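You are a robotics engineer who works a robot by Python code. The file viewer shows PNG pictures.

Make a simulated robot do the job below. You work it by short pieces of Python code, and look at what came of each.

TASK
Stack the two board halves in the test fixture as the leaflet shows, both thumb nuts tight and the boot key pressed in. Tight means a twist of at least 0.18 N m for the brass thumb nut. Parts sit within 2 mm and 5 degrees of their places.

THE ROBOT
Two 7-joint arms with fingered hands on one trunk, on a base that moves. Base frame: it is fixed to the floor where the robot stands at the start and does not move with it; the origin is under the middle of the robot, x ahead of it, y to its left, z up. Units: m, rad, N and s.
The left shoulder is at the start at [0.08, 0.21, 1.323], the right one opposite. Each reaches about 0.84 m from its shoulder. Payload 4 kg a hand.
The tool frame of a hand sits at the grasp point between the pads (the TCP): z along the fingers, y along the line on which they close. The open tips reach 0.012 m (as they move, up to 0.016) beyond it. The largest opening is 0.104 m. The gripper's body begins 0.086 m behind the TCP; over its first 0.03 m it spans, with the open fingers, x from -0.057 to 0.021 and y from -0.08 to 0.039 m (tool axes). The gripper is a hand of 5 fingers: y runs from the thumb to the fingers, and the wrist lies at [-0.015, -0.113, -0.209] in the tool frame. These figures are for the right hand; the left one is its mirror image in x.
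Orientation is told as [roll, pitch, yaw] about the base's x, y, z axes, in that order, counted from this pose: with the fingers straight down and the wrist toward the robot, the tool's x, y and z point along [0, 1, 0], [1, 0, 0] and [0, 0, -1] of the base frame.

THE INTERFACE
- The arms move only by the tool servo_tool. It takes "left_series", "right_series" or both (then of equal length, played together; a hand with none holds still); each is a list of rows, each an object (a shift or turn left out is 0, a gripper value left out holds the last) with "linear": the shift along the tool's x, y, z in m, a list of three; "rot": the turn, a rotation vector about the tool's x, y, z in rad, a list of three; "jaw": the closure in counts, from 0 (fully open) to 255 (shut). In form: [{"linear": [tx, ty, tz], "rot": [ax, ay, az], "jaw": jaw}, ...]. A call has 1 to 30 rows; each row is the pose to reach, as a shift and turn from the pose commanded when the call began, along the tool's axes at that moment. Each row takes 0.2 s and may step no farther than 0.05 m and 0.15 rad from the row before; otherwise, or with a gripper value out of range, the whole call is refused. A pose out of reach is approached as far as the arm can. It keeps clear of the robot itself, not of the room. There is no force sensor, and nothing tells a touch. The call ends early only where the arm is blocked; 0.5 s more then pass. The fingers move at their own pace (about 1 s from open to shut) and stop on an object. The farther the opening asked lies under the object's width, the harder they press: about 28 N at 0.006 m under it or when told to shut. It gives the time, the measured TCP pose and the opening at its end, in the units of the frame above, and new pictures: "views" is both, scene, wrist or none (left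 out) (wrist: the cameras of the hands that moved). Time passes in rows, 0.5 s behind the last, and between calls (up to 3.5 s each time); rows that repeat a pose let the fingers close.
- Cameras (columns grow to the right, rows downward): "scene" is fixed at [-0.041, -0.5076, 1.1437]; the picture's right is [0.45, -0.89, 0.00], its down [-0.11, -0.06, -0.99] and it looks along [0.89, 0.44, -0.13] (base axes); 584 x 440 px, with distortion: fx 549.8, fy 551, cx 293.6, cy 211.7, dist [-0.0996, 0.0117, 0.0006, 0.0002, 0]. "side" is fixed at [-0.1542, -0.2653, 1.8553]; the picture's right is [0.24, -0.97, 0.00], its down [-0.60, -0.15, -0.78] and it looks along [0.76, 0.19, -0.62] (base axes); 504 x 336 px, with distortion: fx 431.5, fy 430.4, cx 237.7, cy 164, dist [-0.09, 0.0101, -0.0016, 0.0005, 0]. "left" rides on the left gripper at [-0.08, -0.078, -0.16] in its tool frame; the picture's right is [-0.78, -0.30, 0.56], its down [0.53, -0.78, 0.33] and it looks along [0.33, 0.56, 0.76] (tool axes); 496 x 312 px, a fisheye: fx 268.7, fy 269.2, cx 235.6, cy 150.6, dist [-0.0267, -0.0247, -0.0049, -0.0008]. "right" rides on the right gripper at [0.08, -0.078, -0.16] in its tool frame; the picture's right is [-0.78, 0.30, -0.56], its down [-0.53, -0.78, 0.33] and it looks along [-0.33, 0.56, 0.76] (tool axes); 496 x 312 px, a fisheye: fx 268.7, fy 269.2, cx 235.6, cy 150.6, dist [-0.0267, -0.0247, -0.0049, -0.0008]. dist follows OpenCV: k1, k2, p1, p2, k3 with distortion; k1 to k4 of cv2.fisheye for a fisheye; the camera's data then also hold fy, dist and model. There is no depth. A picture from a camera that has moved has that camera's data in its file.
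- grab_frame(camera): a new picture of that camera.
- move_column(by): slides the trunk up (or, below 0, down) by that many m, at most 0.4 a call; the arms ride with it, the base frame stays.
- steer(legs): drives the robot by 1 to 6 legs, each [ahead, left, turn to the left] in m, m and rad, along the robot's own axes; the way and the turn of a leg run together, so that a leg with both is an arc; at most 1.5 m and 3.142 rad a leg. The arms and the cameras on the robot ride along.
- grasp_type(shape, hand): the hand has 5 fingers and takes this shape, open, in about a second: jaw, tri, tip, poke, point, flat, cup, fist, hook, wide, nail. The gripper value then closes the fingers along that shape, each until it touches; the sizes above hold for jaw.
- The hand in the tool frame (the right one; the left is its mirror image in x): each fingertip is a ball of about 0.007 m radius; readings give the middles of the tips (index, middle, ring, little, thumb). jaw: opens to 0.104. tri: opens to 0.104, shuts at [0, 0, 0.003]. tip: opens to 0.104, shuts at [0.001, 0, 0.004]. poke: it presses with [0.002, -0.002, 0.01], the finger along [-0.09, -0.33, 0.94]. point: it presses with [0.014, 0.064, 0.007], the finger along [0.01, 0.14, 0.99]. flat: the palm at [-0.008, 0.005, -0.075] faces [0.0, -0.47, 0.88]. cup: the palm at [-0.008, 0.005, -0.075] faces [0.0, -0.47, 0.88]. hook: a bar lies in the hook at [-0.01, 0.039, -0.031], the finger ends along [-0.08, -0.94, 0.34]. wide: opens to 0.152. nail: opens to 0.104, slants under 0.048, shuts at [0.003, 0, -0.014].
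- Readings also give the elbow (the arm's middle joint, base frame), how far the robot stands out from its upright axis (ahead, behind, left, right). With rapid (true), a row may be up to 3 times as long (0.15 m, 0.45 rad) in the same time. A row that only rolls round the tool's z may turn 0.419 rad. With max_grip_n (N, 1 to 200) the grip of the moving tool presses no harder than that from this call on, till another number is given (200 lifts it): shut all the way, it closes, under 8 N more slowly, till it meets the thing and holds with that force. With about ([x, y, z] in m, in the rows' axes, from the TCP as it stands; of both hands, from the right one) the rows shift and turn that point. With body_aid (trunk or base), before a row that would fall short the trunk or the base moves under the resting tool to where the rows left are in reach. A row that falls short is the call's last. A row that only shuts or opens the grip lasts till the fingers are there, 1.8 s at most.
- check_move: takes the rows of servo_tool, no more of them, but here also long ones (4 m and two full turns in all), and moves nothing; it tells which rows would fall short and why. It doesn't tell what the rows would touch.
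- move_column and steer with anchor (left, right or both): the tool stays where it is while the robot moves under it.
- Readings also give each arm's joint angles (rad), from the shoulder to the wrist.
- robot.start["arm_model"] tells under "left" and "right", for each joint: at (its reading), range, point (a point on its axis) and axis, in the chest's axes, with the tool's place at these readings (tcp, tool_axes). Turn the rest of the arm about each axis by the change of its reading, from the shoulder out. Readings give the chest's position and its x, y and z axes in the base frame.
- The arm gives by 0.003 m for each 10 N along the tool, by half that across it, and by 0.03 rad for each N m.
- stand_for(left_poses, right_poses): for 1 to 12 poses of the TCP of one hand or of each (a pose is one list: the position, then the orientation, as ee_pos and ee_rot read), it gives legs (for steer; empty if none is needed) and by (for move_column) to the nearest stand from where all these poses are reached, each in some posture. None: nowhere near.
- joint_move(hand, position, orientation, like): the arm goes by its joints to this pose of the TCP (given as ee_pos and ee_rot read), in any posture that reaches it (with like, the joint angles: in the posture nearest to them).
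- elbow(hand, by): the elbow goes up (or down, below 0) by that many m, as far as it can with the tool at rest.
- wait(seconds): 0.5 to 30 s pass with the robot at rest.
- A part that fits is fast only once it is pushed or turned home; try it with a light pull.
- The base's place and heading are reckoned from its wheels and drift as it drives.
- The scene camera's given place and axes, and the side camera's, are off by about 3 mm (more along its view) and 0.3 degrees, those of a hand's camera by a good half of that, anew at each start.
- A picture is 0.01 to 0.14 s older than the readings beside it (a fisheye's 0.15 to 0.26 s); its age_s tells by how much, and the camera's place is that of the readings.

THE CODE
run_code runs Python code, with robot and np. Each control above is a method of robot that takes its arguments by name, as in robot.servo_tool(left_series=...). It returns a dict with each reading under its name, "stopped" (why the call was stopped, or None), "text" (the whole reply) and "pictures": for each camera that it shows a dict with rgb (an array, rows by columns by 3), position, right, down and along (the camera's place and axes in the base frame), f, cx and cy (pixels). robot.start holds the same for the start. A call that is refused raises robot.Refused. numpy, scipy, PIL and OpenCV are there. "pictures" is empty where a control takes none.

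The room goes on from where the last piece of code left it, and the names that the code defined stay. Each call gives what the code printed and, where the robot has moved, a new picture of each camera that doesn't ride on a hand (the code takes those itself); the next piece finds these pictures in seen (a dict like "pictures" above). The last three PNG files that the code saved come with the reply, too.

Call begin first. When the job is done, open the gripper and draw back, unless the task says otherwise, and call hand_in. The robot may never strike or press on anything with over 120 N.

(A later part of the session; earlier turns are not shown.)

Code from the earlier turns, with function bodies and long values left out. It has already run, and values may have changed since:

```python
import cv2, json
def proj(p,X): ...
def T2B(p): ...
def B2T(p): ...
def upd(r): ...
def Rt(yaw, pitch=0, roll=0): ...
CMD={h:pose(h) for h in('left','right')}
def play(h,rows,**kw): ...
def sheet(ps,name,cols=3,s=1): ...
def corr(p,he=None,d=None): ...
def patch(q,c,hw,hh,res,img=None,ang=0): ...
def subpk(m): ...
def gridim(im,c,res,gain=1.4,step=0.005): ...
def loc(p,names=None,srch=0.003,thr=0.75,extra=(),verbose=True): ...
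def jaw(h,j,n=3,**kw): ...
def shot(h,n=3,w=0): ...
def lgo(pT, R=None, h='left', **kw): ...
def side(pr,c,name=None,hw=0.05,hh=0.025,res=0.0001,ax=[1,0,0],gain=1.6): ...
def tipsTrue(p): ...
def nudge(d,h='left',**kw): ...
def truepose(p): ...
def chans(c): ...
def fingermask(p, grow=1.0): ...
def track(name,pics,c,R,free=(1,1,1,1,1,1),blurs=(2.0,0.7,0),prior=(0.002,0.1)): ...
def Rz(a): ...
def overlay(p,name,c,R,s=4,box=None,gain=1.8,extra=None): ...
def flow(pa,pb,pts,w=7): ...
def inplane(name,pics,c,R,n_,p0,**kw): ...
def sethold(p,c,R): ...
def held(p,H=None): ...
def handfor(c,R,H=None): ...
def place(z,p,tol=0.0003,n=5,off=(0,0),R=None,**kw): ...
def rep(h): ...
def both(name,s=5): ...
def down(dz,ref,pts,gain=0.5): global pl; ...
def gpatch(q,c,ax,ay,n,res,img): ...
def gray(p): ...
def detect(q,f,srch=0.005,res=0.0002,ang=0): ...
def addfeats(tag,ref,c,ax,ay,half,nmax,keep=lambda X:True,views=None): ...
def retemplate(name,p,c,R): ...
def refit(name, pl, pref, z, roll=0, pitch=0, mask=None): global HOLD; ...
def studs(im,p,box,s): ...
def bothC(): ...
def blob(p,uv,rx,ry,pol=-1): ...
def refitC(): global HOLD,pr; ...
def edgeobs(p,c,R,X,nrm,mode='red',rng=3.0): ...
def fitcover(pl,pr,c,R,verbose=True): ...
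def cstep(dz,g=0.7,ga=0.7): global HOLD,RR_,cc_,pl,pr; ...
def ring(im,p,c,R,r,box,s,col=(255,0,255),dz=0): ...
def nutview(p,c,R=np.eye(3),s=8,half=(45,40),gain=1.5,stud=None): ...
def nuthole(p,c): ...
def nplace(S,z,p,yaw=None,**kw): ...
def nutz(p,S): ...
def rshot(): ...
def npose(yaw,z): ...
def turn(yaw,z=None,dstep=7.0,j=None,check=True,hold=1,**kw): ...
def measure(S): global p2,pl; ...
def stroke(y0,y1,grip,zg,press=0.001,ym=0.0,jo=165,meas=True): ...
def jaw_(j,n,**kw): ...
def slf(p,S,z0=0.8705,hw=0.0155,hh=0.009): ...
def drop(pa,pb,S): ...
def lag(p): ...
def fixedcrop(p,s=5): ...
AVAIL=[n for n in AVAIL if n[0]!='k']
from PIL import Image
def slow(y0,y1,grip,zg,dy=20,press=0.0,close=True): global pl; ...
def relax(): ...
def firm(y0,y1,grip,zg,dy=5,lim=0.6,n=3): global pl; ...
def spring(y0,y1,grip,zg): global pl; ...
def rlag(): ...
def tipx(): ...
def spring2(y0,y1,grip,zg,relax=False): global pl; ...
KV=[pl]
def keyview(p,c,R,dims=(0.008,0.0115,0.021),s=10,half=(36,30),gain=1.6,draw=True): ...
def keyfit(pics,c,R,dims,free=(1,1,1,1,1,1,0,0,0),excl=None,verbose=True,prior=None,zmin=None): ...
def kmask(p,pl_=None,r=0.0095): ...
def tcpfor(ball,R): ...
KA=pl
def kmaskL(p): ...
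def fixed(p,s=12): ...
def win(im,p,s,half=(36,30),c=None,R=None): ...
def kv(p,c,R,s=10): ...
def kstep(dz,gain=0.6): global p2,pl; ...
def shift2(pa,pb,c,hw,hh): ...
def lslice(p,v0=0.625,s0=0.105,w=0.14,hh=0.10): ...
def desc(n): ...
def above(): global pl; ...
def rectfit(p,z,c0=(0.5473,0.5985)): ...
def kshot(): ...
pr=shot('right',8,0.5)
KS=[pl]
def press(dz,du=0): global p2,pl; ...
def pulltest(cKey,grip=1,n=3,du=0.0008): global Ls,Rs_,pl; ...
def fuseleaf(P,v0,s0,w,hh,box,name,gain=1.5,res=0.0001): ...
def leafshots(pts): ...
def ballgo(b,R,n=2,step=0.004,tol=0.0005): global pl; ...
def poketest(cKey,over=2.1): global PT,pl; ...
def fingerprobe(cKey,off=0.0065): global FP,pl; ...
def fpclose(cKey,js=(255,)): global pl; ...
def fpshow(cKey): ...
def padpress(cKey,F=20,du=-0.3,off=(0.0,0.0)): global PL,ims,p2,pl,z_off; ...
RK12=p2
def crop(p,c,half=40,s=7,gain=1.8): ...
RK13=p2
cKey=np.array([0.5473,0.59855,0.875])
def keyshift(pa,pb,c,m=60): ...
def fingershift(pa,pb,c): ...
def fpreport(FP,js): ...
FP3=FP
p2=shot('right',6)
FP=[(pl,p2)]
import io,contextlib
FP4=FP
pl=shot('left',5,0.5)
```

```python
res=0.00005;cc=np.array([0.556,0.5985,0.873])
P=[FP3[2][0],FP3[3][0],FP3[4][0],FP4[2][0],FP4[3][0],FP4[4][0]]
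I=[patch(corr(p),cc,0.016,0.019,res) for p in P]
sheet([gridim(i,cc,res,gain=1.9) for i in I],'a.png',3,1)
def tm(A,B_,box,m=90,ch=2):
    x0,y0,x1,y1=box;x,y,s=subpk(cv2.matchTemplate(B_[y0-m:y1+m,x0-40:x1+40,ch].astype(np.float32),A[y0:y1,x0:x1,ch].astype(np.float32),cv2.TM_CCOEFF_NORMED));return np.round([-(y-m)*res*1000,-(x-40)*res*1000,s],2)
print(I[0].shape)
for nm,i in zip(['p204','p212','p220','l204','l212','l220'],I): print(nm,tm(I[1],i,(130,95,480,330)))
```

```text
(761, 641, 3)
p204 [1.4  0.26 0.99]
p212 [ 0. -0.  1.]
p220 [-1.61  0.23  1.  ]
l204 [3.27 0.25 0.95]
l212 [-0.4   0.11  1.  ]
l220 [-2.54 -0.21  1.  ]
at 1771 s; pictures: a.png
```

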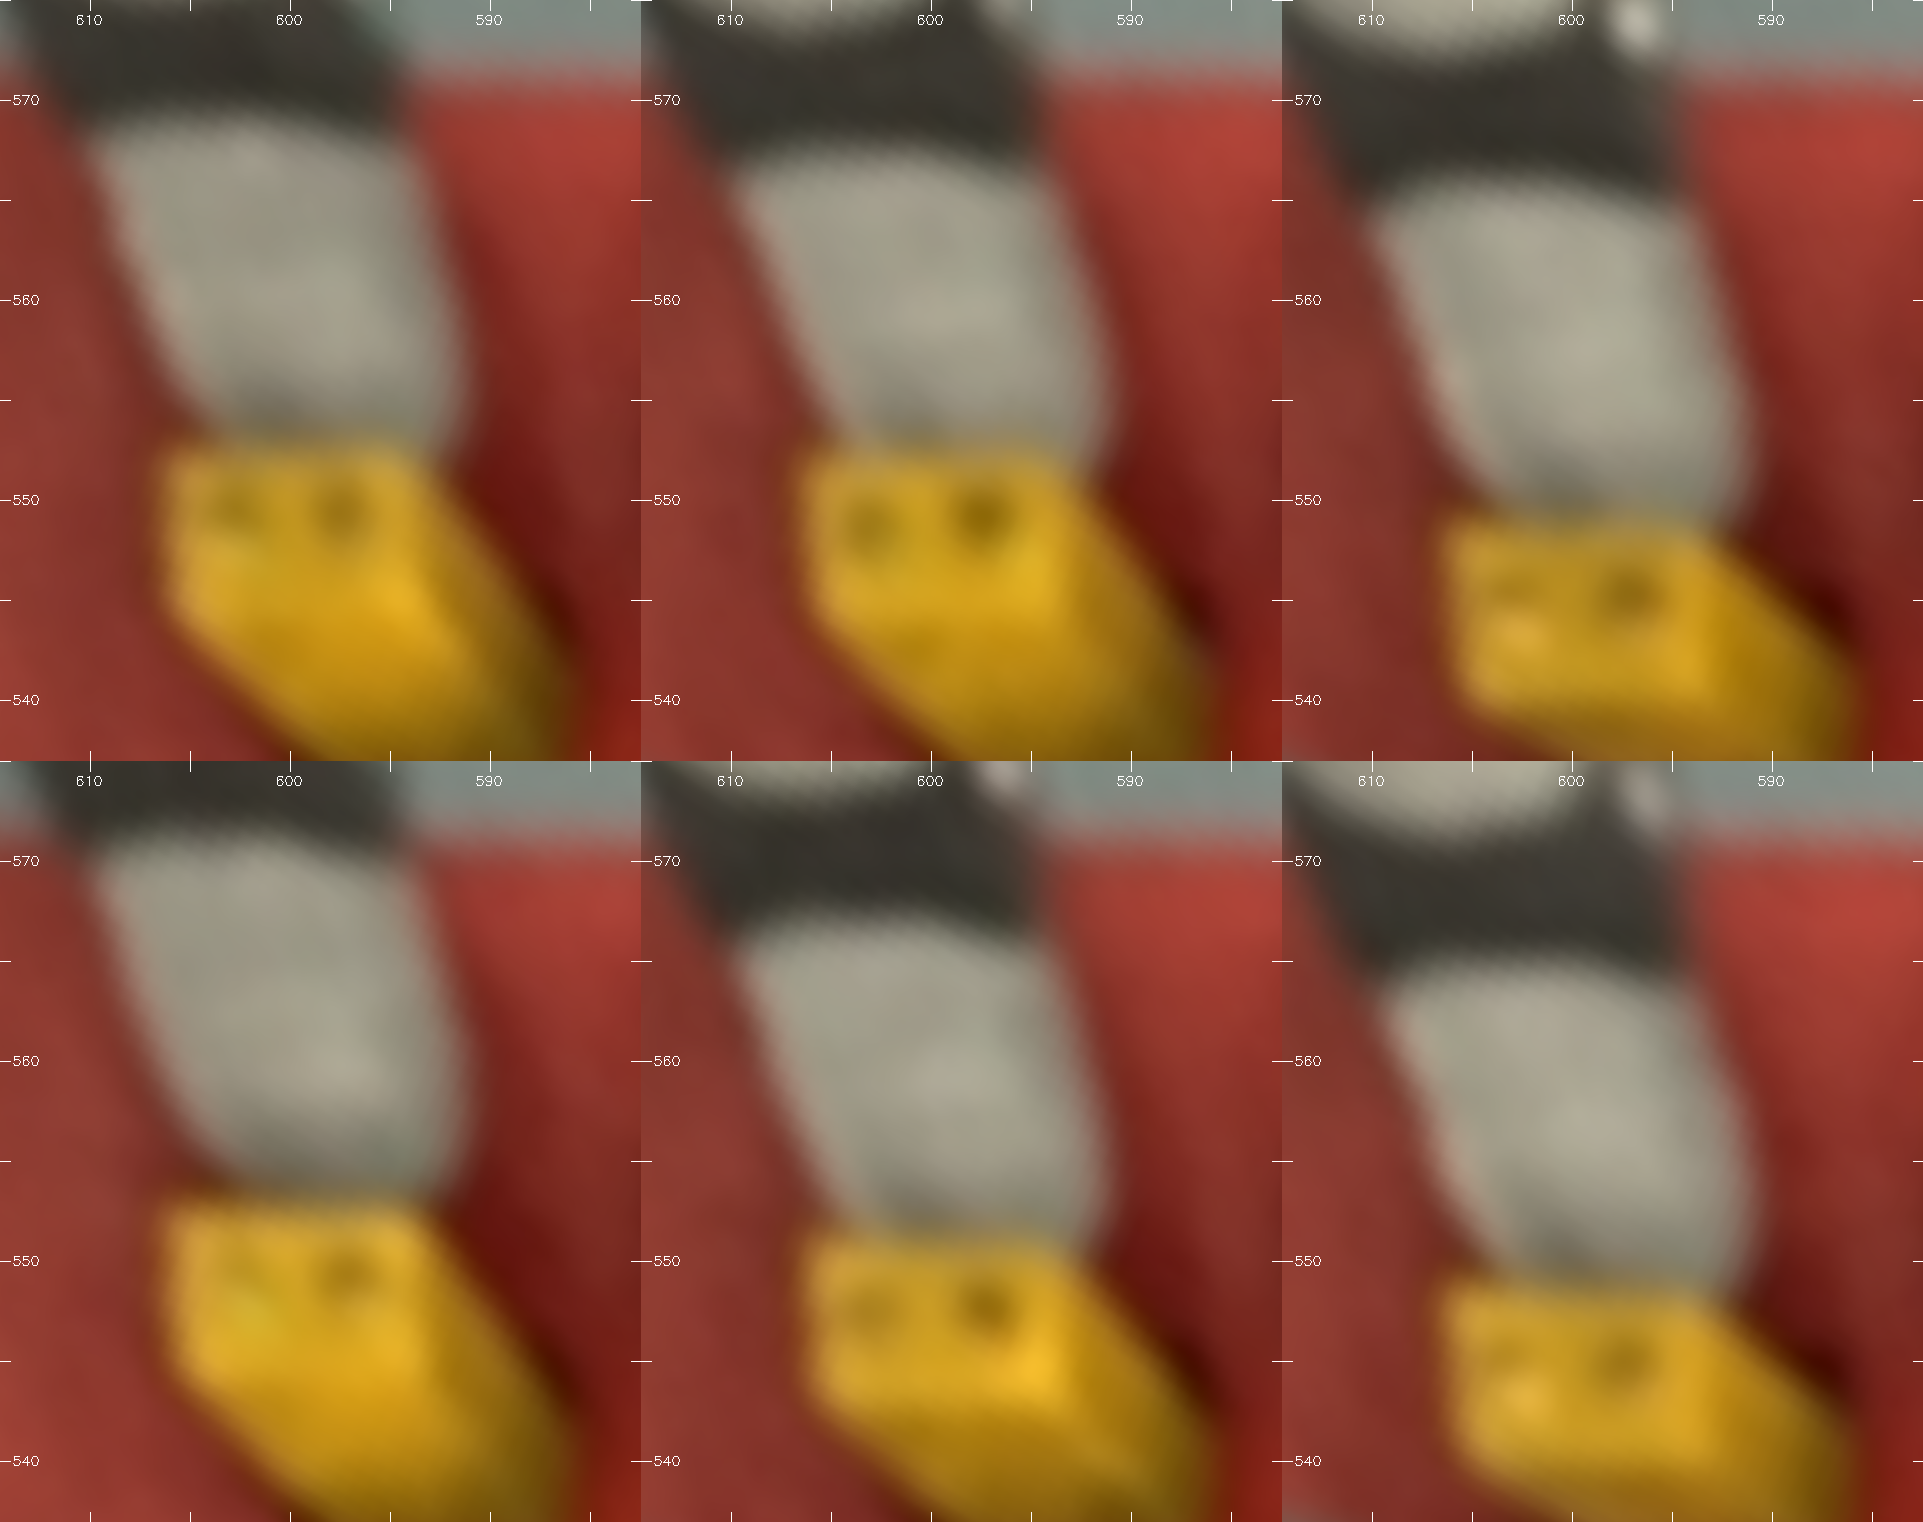

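```python
nudge([0,0,25],step=0.004);nudge([0,0,20],step=0.01)
upd(robot.grasp_type(shape='poke',hand='left'))
im=above();Image.fromarray(im).save('a.png');KW14=pl
```

```text
[0.5465 0.5996 1.0176]
  top face at u 547.53 v 598.74 yaw -0.94 size 8.40 x 12.09
at 1779 s; pictures: scene, side, a.png
```

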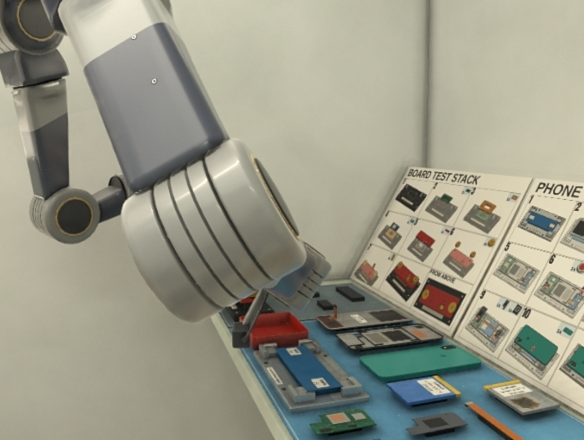

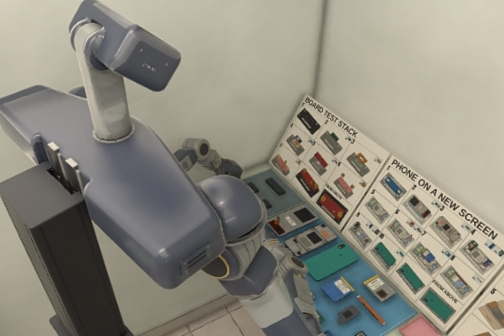

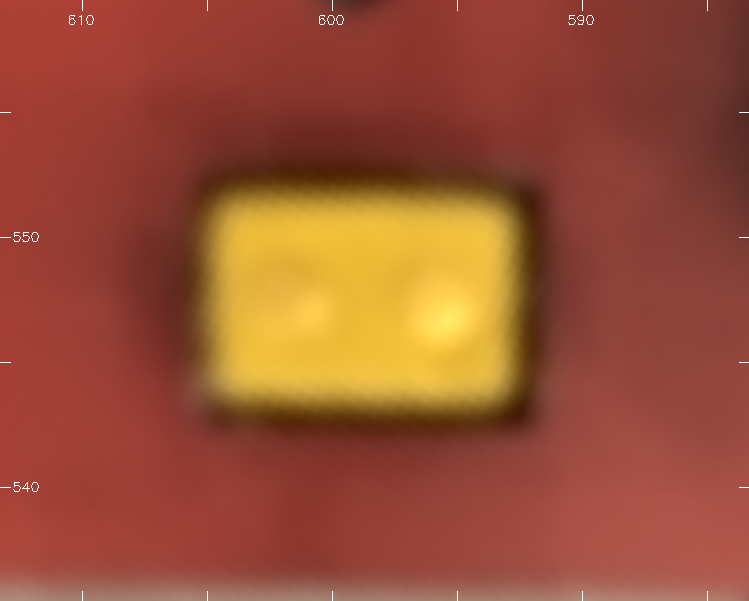

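```python
cKey=np.array([0.5475,0.5987,0.875])
padpress(cKey,F=19,off=(-0.0002,0.0002))
im=above();KW15=pl
cKey=np.array([0.5473,0.59855,0.875])
with contextlib.redirect_stdout(io.StringIO()): fingerprobe(cKey)
print((truepose(pl)[0]*1000).round(2))
Iref=patch(corr(FP3[3][0]),cc,0.016,0.019,res)
def kback(i):
    Y=(i[...,1]-i[...,2]).astype(float)[:,230:370].mean(1);Y=cv2.GaussianBlur(Y[:,None],(0,0),3)[:,0];d=np.diff(Y);k=330+np.argmax(d[330:600]);w=np.clip(d[k-25:k+26]-0.4*d[k],0,None);k=(w*np.arange(k-25,k+26)).sum()/w.sum()
    return cc[0]*1000-(k+0.5-(i.shape[0]-1)/2)*res*1000
def fk_(p):
    i=patch(corr(p),cc,0.016,0.019,res);return tm(Iref,i,(130,95,480,330))[0],kback(i)
print('earlier',[np.round(fk_(p),2).tolist() for p in P])
def touch(j):
    global pl
    play('left',[[CMD['left'][0],CMD['left'][1],q] for q in [190]*3+[j-8]*3+[j]*5],max_grip_n=1)
    pl=shot('left',5,0.5);loc(pl,AVAIL,verbose=False,srch=0.004);f,k=fk_(pl);print(j,'finger %.2f key back edge %.2f  key-1.17*finger %.2f'%(f,k,k-1.17*f));return j,f,k,pl
print('rest',fk_(pl));k0=fk_(pl)[1];TP1=[]
for j in (206,208,210,211,212,213,214,215,216):
    TP1.append(touch(j))
    if TP1[-1][2]<k0-0.9: break
```

```text
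seen left [553.38 603.93 914.68] [  0.2 -20.2   4.5] cmd-true [1.62 1.07 0.32]
  seen left [545.07 600.58 895.68] [ -0.  -19.8   5.2] cmd-true [2.3  1.32 0.46]
  seen left [546.29 601.05 895.35] [  0.  -20.2   5. ] cmd-true [1.75 1.1  0.92]
  seen left [546.31 601.06 895.38] [  0.  -20.2   5. ] cmd-true [1.73 1.09 0.89]
  seen left [545.84 600.77 888.4 ] [  0.  -20.2   5. ] cmd-true [1.63 1.15 0.81]
ball [-0.09  0.14 10.58]
cmd 887.2 tcp [545.9 601.2 886.4] tip [546.8 598.8 883.8] give -0.0 mm ~ -0 N [-0.0027, -0.0001, 0.0026] chest [0.001, -0.0009, 1.0]
cmd 885.2 tcp [545.5 601.  885. ] tip [546.8 599.3 881.7] give 0.5 mm ~ 2 N [-0.002, 0.0001, 0.0034] chest [0.001, -0.0009, 1.0]
cmd 883.7 tcp [545.7 601.1 883.9] tip [547.5 598.7 881.1] give 1.0 mm ~ 3 N [-0.0026, 0.0007, 0.003] chest [0.0008, -0.001, 1.0]
cmd 882.2 tcp [545.5 601.3 883.6] tip [545.8 600.  880. ] give 2.1 mm ~ 7 N [-0.0016, -0.0009, 0.0033] chest [0.0008, -0.0011, 1.0]
cmd 880.7 tcp [545.  601.2 883.3] tip [547.4 599.4 880.4] give 3.3 mm ~ 11 N [-0.0021, 0.0013, 0.0034] chest [0.0005, -0.001, 1.0]
cmd 879.2 tcp [545.2 601.2 882.9] tip [547.6 599.4 880. ] give 4.5 mm ~ 15 N [-0.0021, 0.0013, 0.0034] chest [0.0004, -0.001, 1.0]
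cmd 877.7 tcp [545.1 601.5 882.9] tip [547.6 599.7 880. ] give 6.0 mm ~ 20 N [-0.0021, 0.0013, 0.0034] chest [0.0003, -0.0009, 1.0]
[0.5464 0.5988 1.0179]
  top face at u 547.24 v 598.98 yaw -1.76 size 8.46 x 12.11
[541.06 598.35 875.41]
earlier [[1.4, 552.44], [0.0, 552.13], [-1.61, 548.63], [3.27, 552.55], [-0.4, 550.89], [-2.54, 548.35]]
rest (np.float64(4.5), np.float64(552.81172896508))
206 finger 1.12 key back edge 552.28  key-1.17*finger 550.96
208 finger 0.75 key back edge 552.18  key-1.17*finger 551.30
210 finger 0.07 key back edge 552.06  key-1.17*finger 551.98
211 finger 0.07 key back edge 552.15  key-1.17*finger 552.06
212 finger -0.95 key back edge 551.96  key-1.17*finger 553.08
213 finger -1.71 key back edge 550.33  key-1.17*finger 552.33
at 1839 s; pictures: scene, side, b.png
```

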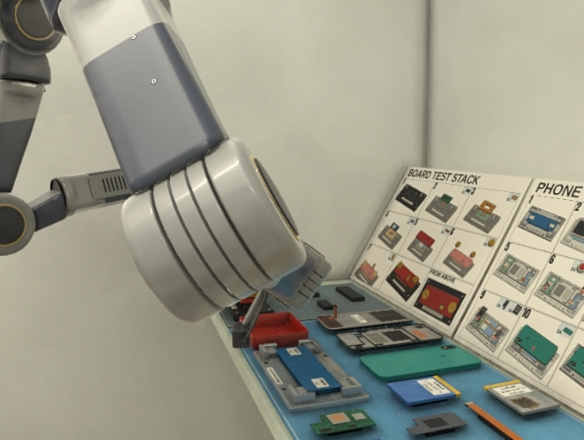

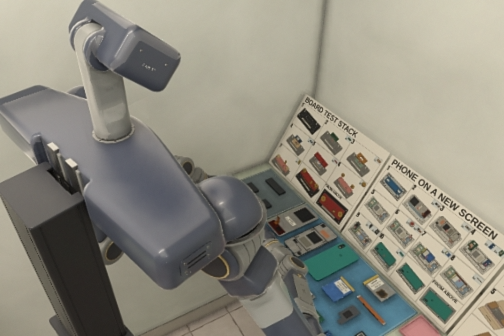

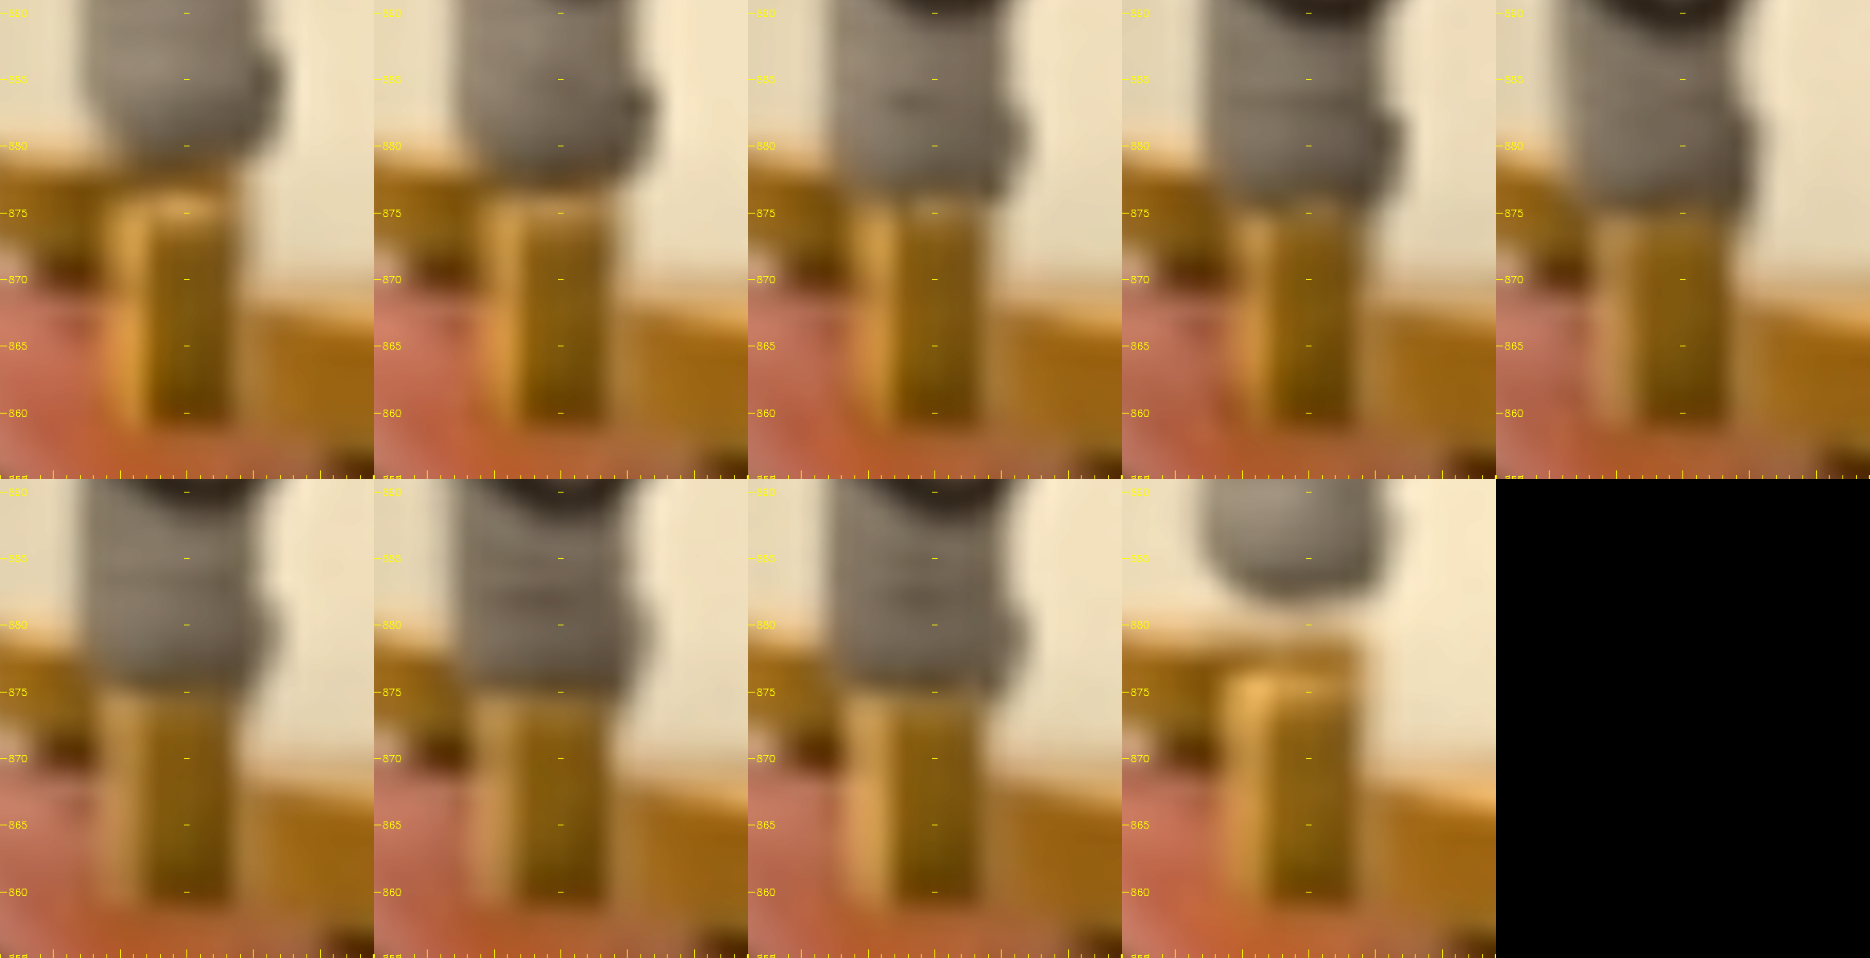

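```python
TL1=[]
for j in (206,208,210,211,212,213,214,212,211,210):
    TL1.append(touch(j))
jaw('left',190,5,max_grip_n=1);pl=shot('left',5,0.5);loc(pl,AVAIL,verbose=False,srch=0.004);print('rest',fk_(pl))
sheet([gridim(patch(corr(t[3]),cc,0.012,0.019,0.00007),cc,0.00007,gain=1.9) for t in TP1[1:6]+TL1[1:6]],'a.png',5,1)
```

```text
206 finger 0.94 key back edge 551.59  key-1.17*finger 550.49
208 finger -0.96 key back edge 550.99  key-1.17*finger 552.11
210 finger -0.78 key back edge 550.46  key-1.17*finger 551.38
211 finger -1.26 key back edge 550.32  key-1.17*finger 551.79
212 finger -1.50 key back edge 550.31  key-1.17*finger 552.07
213 finger -2.02 key back edge 549.94  key-1.17*finger 552.30
214 finger -0.75 key back edge 549.95  key-1.17*finger 550.83
212 finger -0.36 key back edge 550.69  key-1.17*finger 551.11
211 finger -0.66 key back edge 550.57  key-1.17*finger 551.34
210 finger -1.00 key back edge 550.39  key-1.17*finger 551.56
left jaw 190 gap 0.0261 [[0.0001, 0.0205, 0.0043], [0.0095, -0.004, -0.047], [0.0252, -0.0066, -0.0542], [0.0364, -0.008, -0.062], [-0.0005, -0.0204, 0.0031]]
rest (np.float64(3.02), np.float64(552.0401318056909))
at 1877 s; pictures: scene, side, a.png
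```

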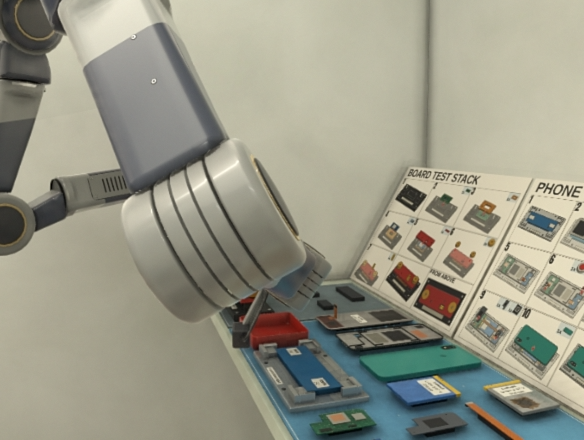

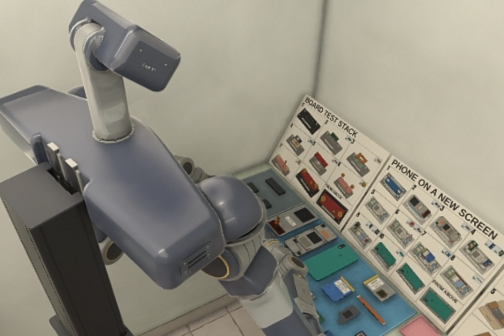

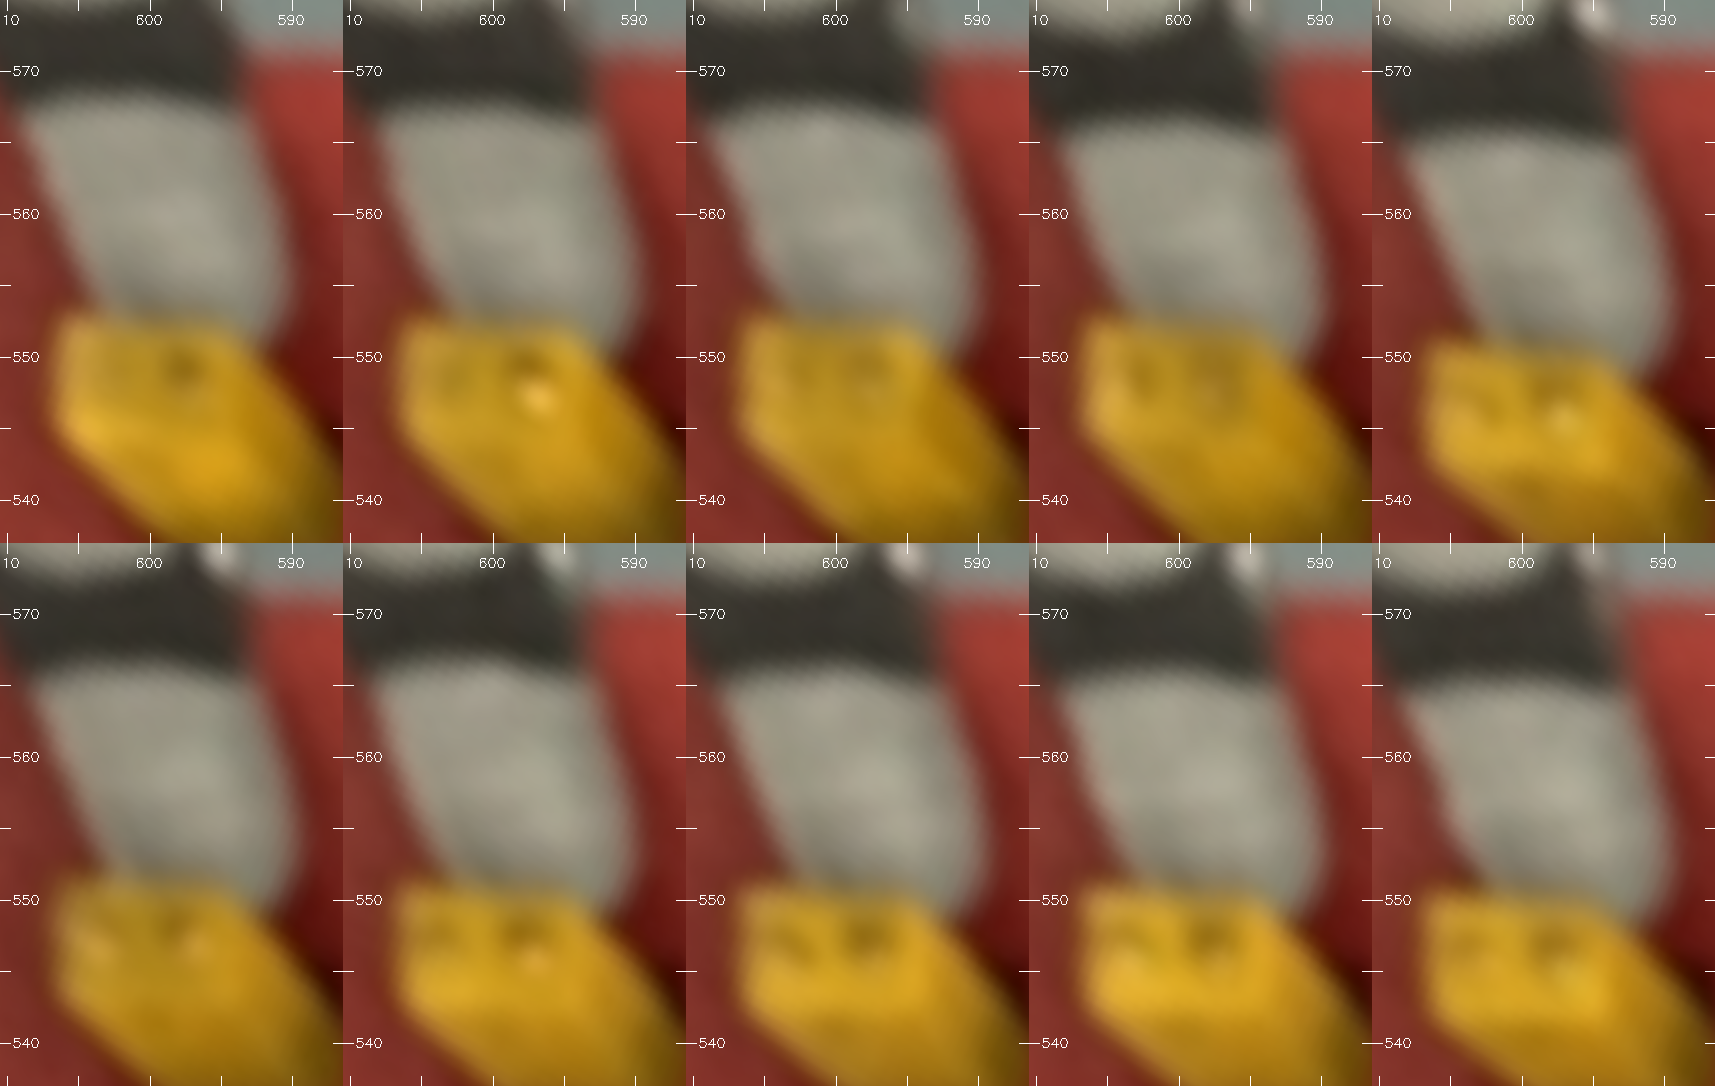

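```python
nudge([0,0,25],step=0.004);nudge([0,0,20],step=0.01)
upd(robot.grasp_type(shape='poke',hand='left'))
im=above();Image.fromarray(im).save('a.png');KW16=pl
```

```text
[0.5455 0.6008 1.0171]
  top face at u 546.69 v 599.04 yaw -1.41 size 8.43 x 12.06
at 1885 s; pictures: scene, side, a.png
```

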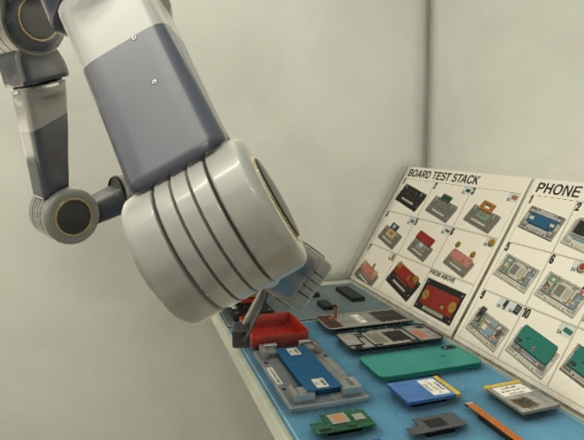

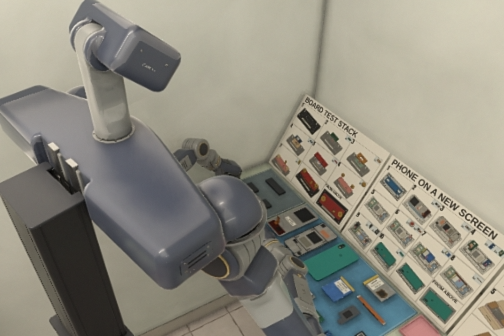

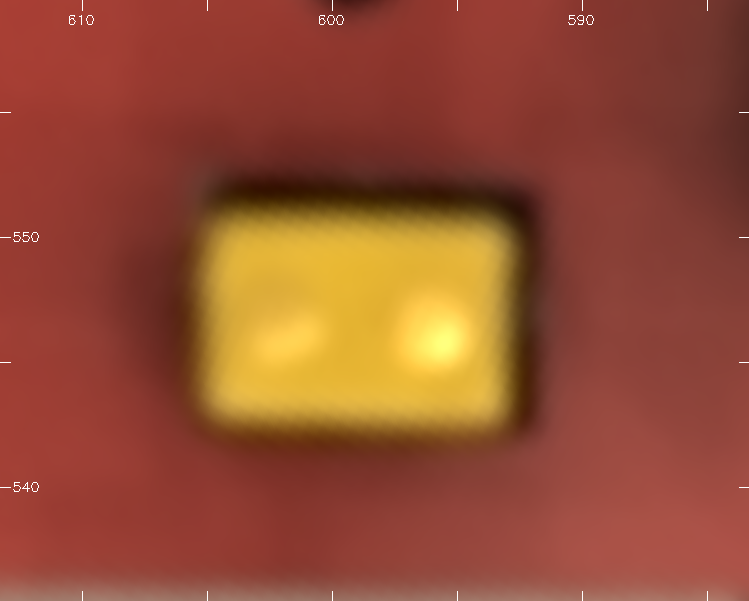

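```python
cKey=np.array([0.5467,0.5990,0.875])
padpress(cKey,F=19,off=(0.0005,0.0))
im=above();KW17=pl;Image.fromarray(im).save('a.png')
```

```text
seen left [553.9  604.84 914.37] [  0.3 -20.2   4.8] cmd-true [1.1  0.16 0.63]
  seen left [544.5  600.45 895.18] [ -0.1 -19.7   4.8] cmd-true [2.24 0.63 1.26]
  seen left [545.68 600.56 896.32] [ -0.2 -20.3   5.3] cmd-true [2.2  1.   0.76]
  seen left [545.79 600.83 896.77] [ -0.2 -20.2   5.3] cmd-true [2.1  0.74 0.31]
  seen left [545.64 601.24 888.06] [ -0.  -20.1   4.7] cmd-true [2.1  0.43 0.56]
ball [ 0.5   0.3  10.25]
cmd 886.6 tcp [545.5 601.1 886.2] tip [546.9 599.1 883.4] give 0.0 mm ~ 0 N [-0.0022, 0.0004, 0.0029] chest [0.001, -0.0009, 1.0]
cmd 884.6 tcp [546.  600.9 884.7] tip [548.6 598.9 882.6] give 0.5 mm ~ 2 N [-0.0023, 0.0017, 0.0026] chest [0.0009, -0.0009, 1.0]
cmd 883.1 tcp [546.4 600.8 883.4] tip [546.7 599.1 880.3] give 0.7 mm ~ 2 N [-0.002, -0.0008, 0.0029] chest [0.0009, -0.001, 1.0]
cmd 881.6 tcp [545.9 600.7 883.5] tip [547.9 599.1 881.2] give 2.3 mm ~ 8 N [-0.0019, 0.0011, 0.0027] chest [0.0006, -0.0009, 1.0]
cmd 880.1 tcp [545.5 601.  883. ] tip [547.5 599.3 880.7] give 3.3 mm ~ 11 N [-0.0019, 0.0011, 0.0027] chest [0.0005, -0.001, 1.0]
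cmd 878.6 tcp [545.5 601.  882.6] tip [547.5 599.4 880.3] give 4.4 mm ~ 15 N [-0.0019, 0.0011, 0.0027] chest [0.0003, -0.001, 1.0]
cmd 877.1 tcp [545.5 600.9 882.4] tip [547.5 599.3 880.1] give 5.8 mm ~ 19 N [-0.0019, 0.0011, 0.0027] chest [0.0001, -0.0009, 1.0]
[0.5455 0.6011 1.0175]
  top face at u 547.22 v 599.10 yaw -0.60 size 8.47 x 12.10
at 1912 s; pictures: scene, side, b.png, a.png
```

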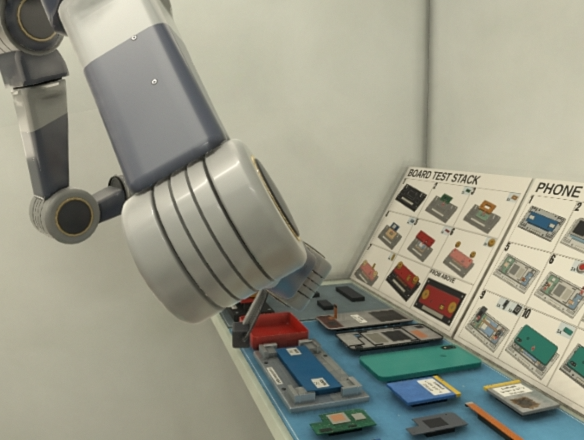

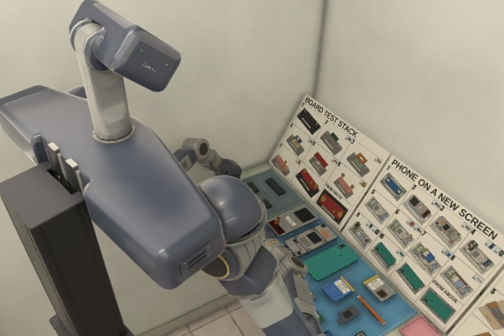

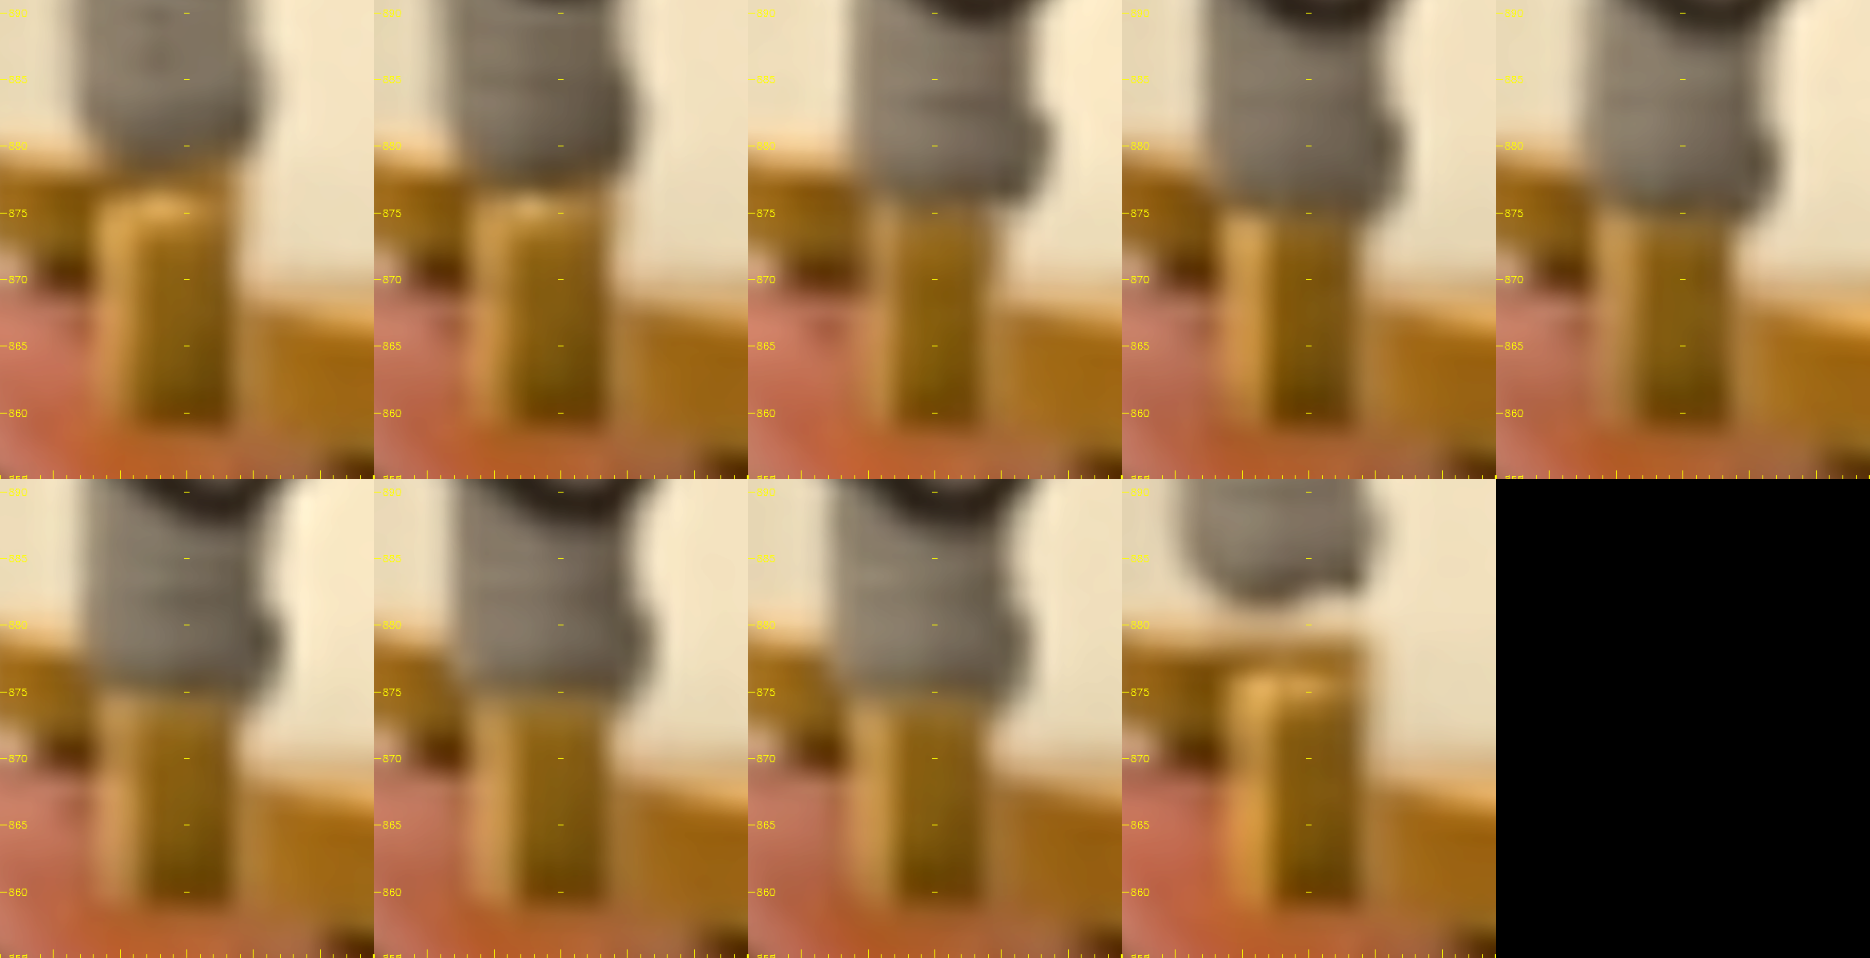

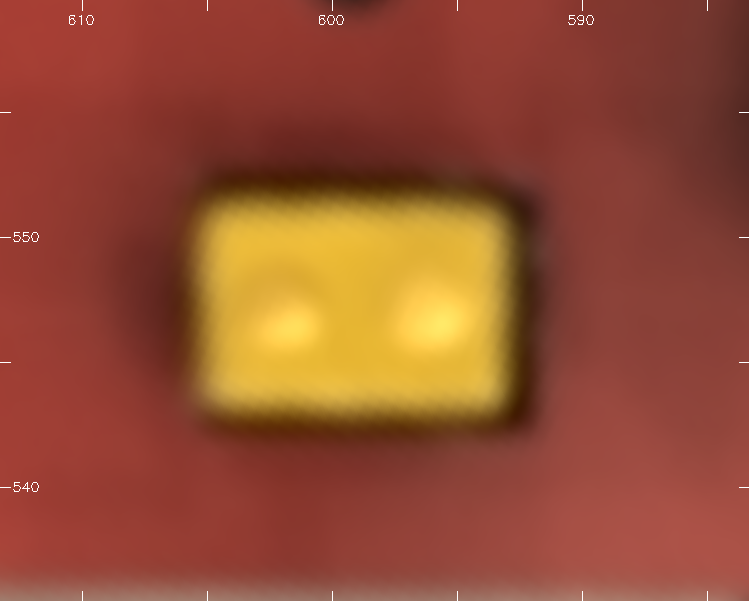

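```python
cKey=np.array([0.5473,0.59855,0.875])
with contextlib.redirect_stdout(io.StringIO()): fingerprobe(cKey)
print((truepose(pl)[0]*1000).round(2))
print('rest',fk_(pl));k0=fk_(pl)[1];TP2=[]
for j in (202,204,206,208,209,210,211,212):
    TP2.append(touch(j))
    if TP2[-1][1]<0.35 or TP2[-1][2]<551.6: break
jaw('left',180,5,max_grip_n=1);pl=shot('left',5,0.5);loc(pl,AVAIL,verbose=False,srch=0.004);print('rest',fk_(pl),keyshift(FP[0][0],pl,cKey).round(2))
sheet([gridim(patch(corr(t[3]),cc,0.012,0.019,0.00007),cc,0.00007,gain=1.9) for t in TP2[-3:]+[TP1[2],TL1[1]]],'a.png',5,1)
```

```text
[540.79 599.11 875.56]
rest (np.float64(4.5), np.float64(552.6959629646874))
202 finger 0.41 key back edge 552.28  key-1.17*finger 551.80
204 finger 0.83 key back edge 552.39  key-1.17*finger 551.42
206 finger -0.10 key back edge 552.25  key-1.17*finger 552.37
left jaw 180 gap 0.0288 [[-0.001, 0.0223, 0.0044], [0.0091, -0.0034, -0.0471], [0.024, -0.0081, -0.0549], [0.0364, -0.0086, -0.0617], [0.0006, -0.0228, 0.0024]]
rest (np.float64(4.4), np.float64(552.7239144164494)) [0.08 0.12 1.  ]
at 1938 s; pictures: scene, side, a.png
```

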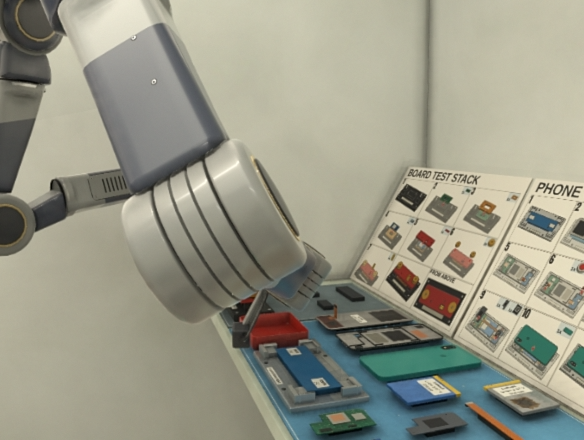

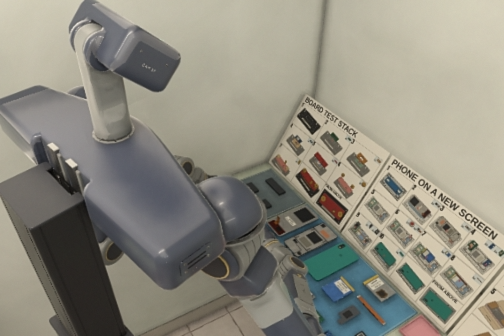

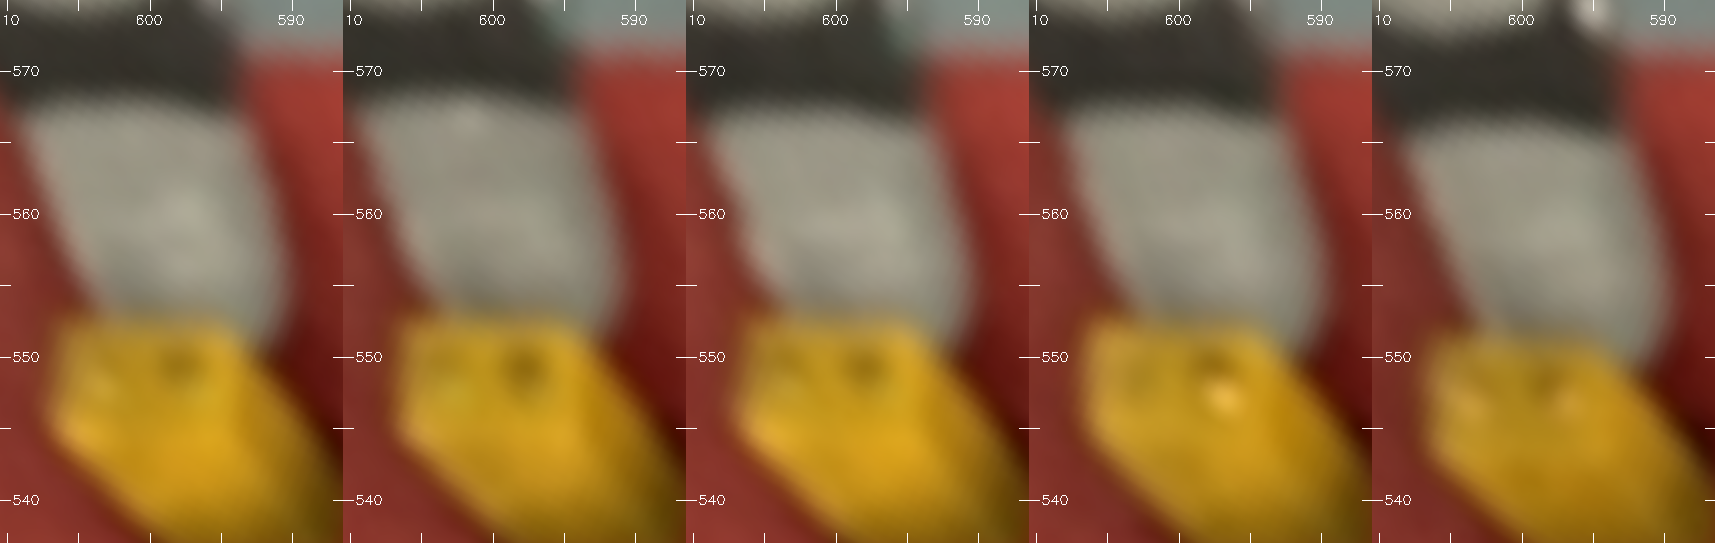

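```python
TP2.append(touch(208))
jaw('left',180,5,max_grip_n=1);pl=shot('left',5,0.5);loc(pl,AVAIL,verbose=False,srch=0.004);print('rest',fk_(pl),keyshift(FP[0][0],pl,cKey).round(2),((tipsTrue(pl)[[0,4]]-cKey)*1000).round(1))
nudge([0,0,25],step=0.004);nudge([0,0,25],step=0.01)
lgo([0.56,0.615,0.93],Rt(0,0,0),step=0.02);lgo([0.626,0.676,0.91],step=0.03);lgo([0.626,0.676,0.865],step=0.02)
pl=shot('left',10,0.5);loc(pl,AVAIL,verbose=False,srch=0.004);rectfit(pl,0.875);KW18=pl
c_=[0.5575,0.621,0.862];Image.fromarray(gridim(patch(corr(pl),c_,0.085,0.04,0.0001),c_,0.0001,gain=1.5)).save('a.png')
p2=shot('right',8);p2['d']=pr['d'];side(p2,[0.5575,0.5985,0.855],'b.png',hw=0.05,hh=0.035,res=0.00008,gain=1.6)
Image.fromarray(np.clip(pl['rgb']*1.3,0,255).astype(np.uint8)).resize((1488,936),Image.BICUBIC).save('c.png')
```

```text
208 finger 0.80 key back edge 552.13  key-1.17*finger 551.19
left jaw 180 gap 0.0297 [[-0.0004, 0.0219, 0.0045], [0.0085, -0.0035, -0.0468], [0.024, -0.0081, -0.0549], [0.0364, -0.0086, -0.0617], [-0.0007, -0.0224, 0.0023]]
rest (np.float64(4.5), np.float64(552.7590971288381)) [0.1  0.11 1.  ] [[ 15.5  -0.2  -3.3]
 [-28.8   0.2  -2.4]]
  top face at u 547.16 v 599.25 yaw -0.51 size 8.53 x 12.18
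at 1949 s; pictures: scene, side, a.png, b.png, c.png
```

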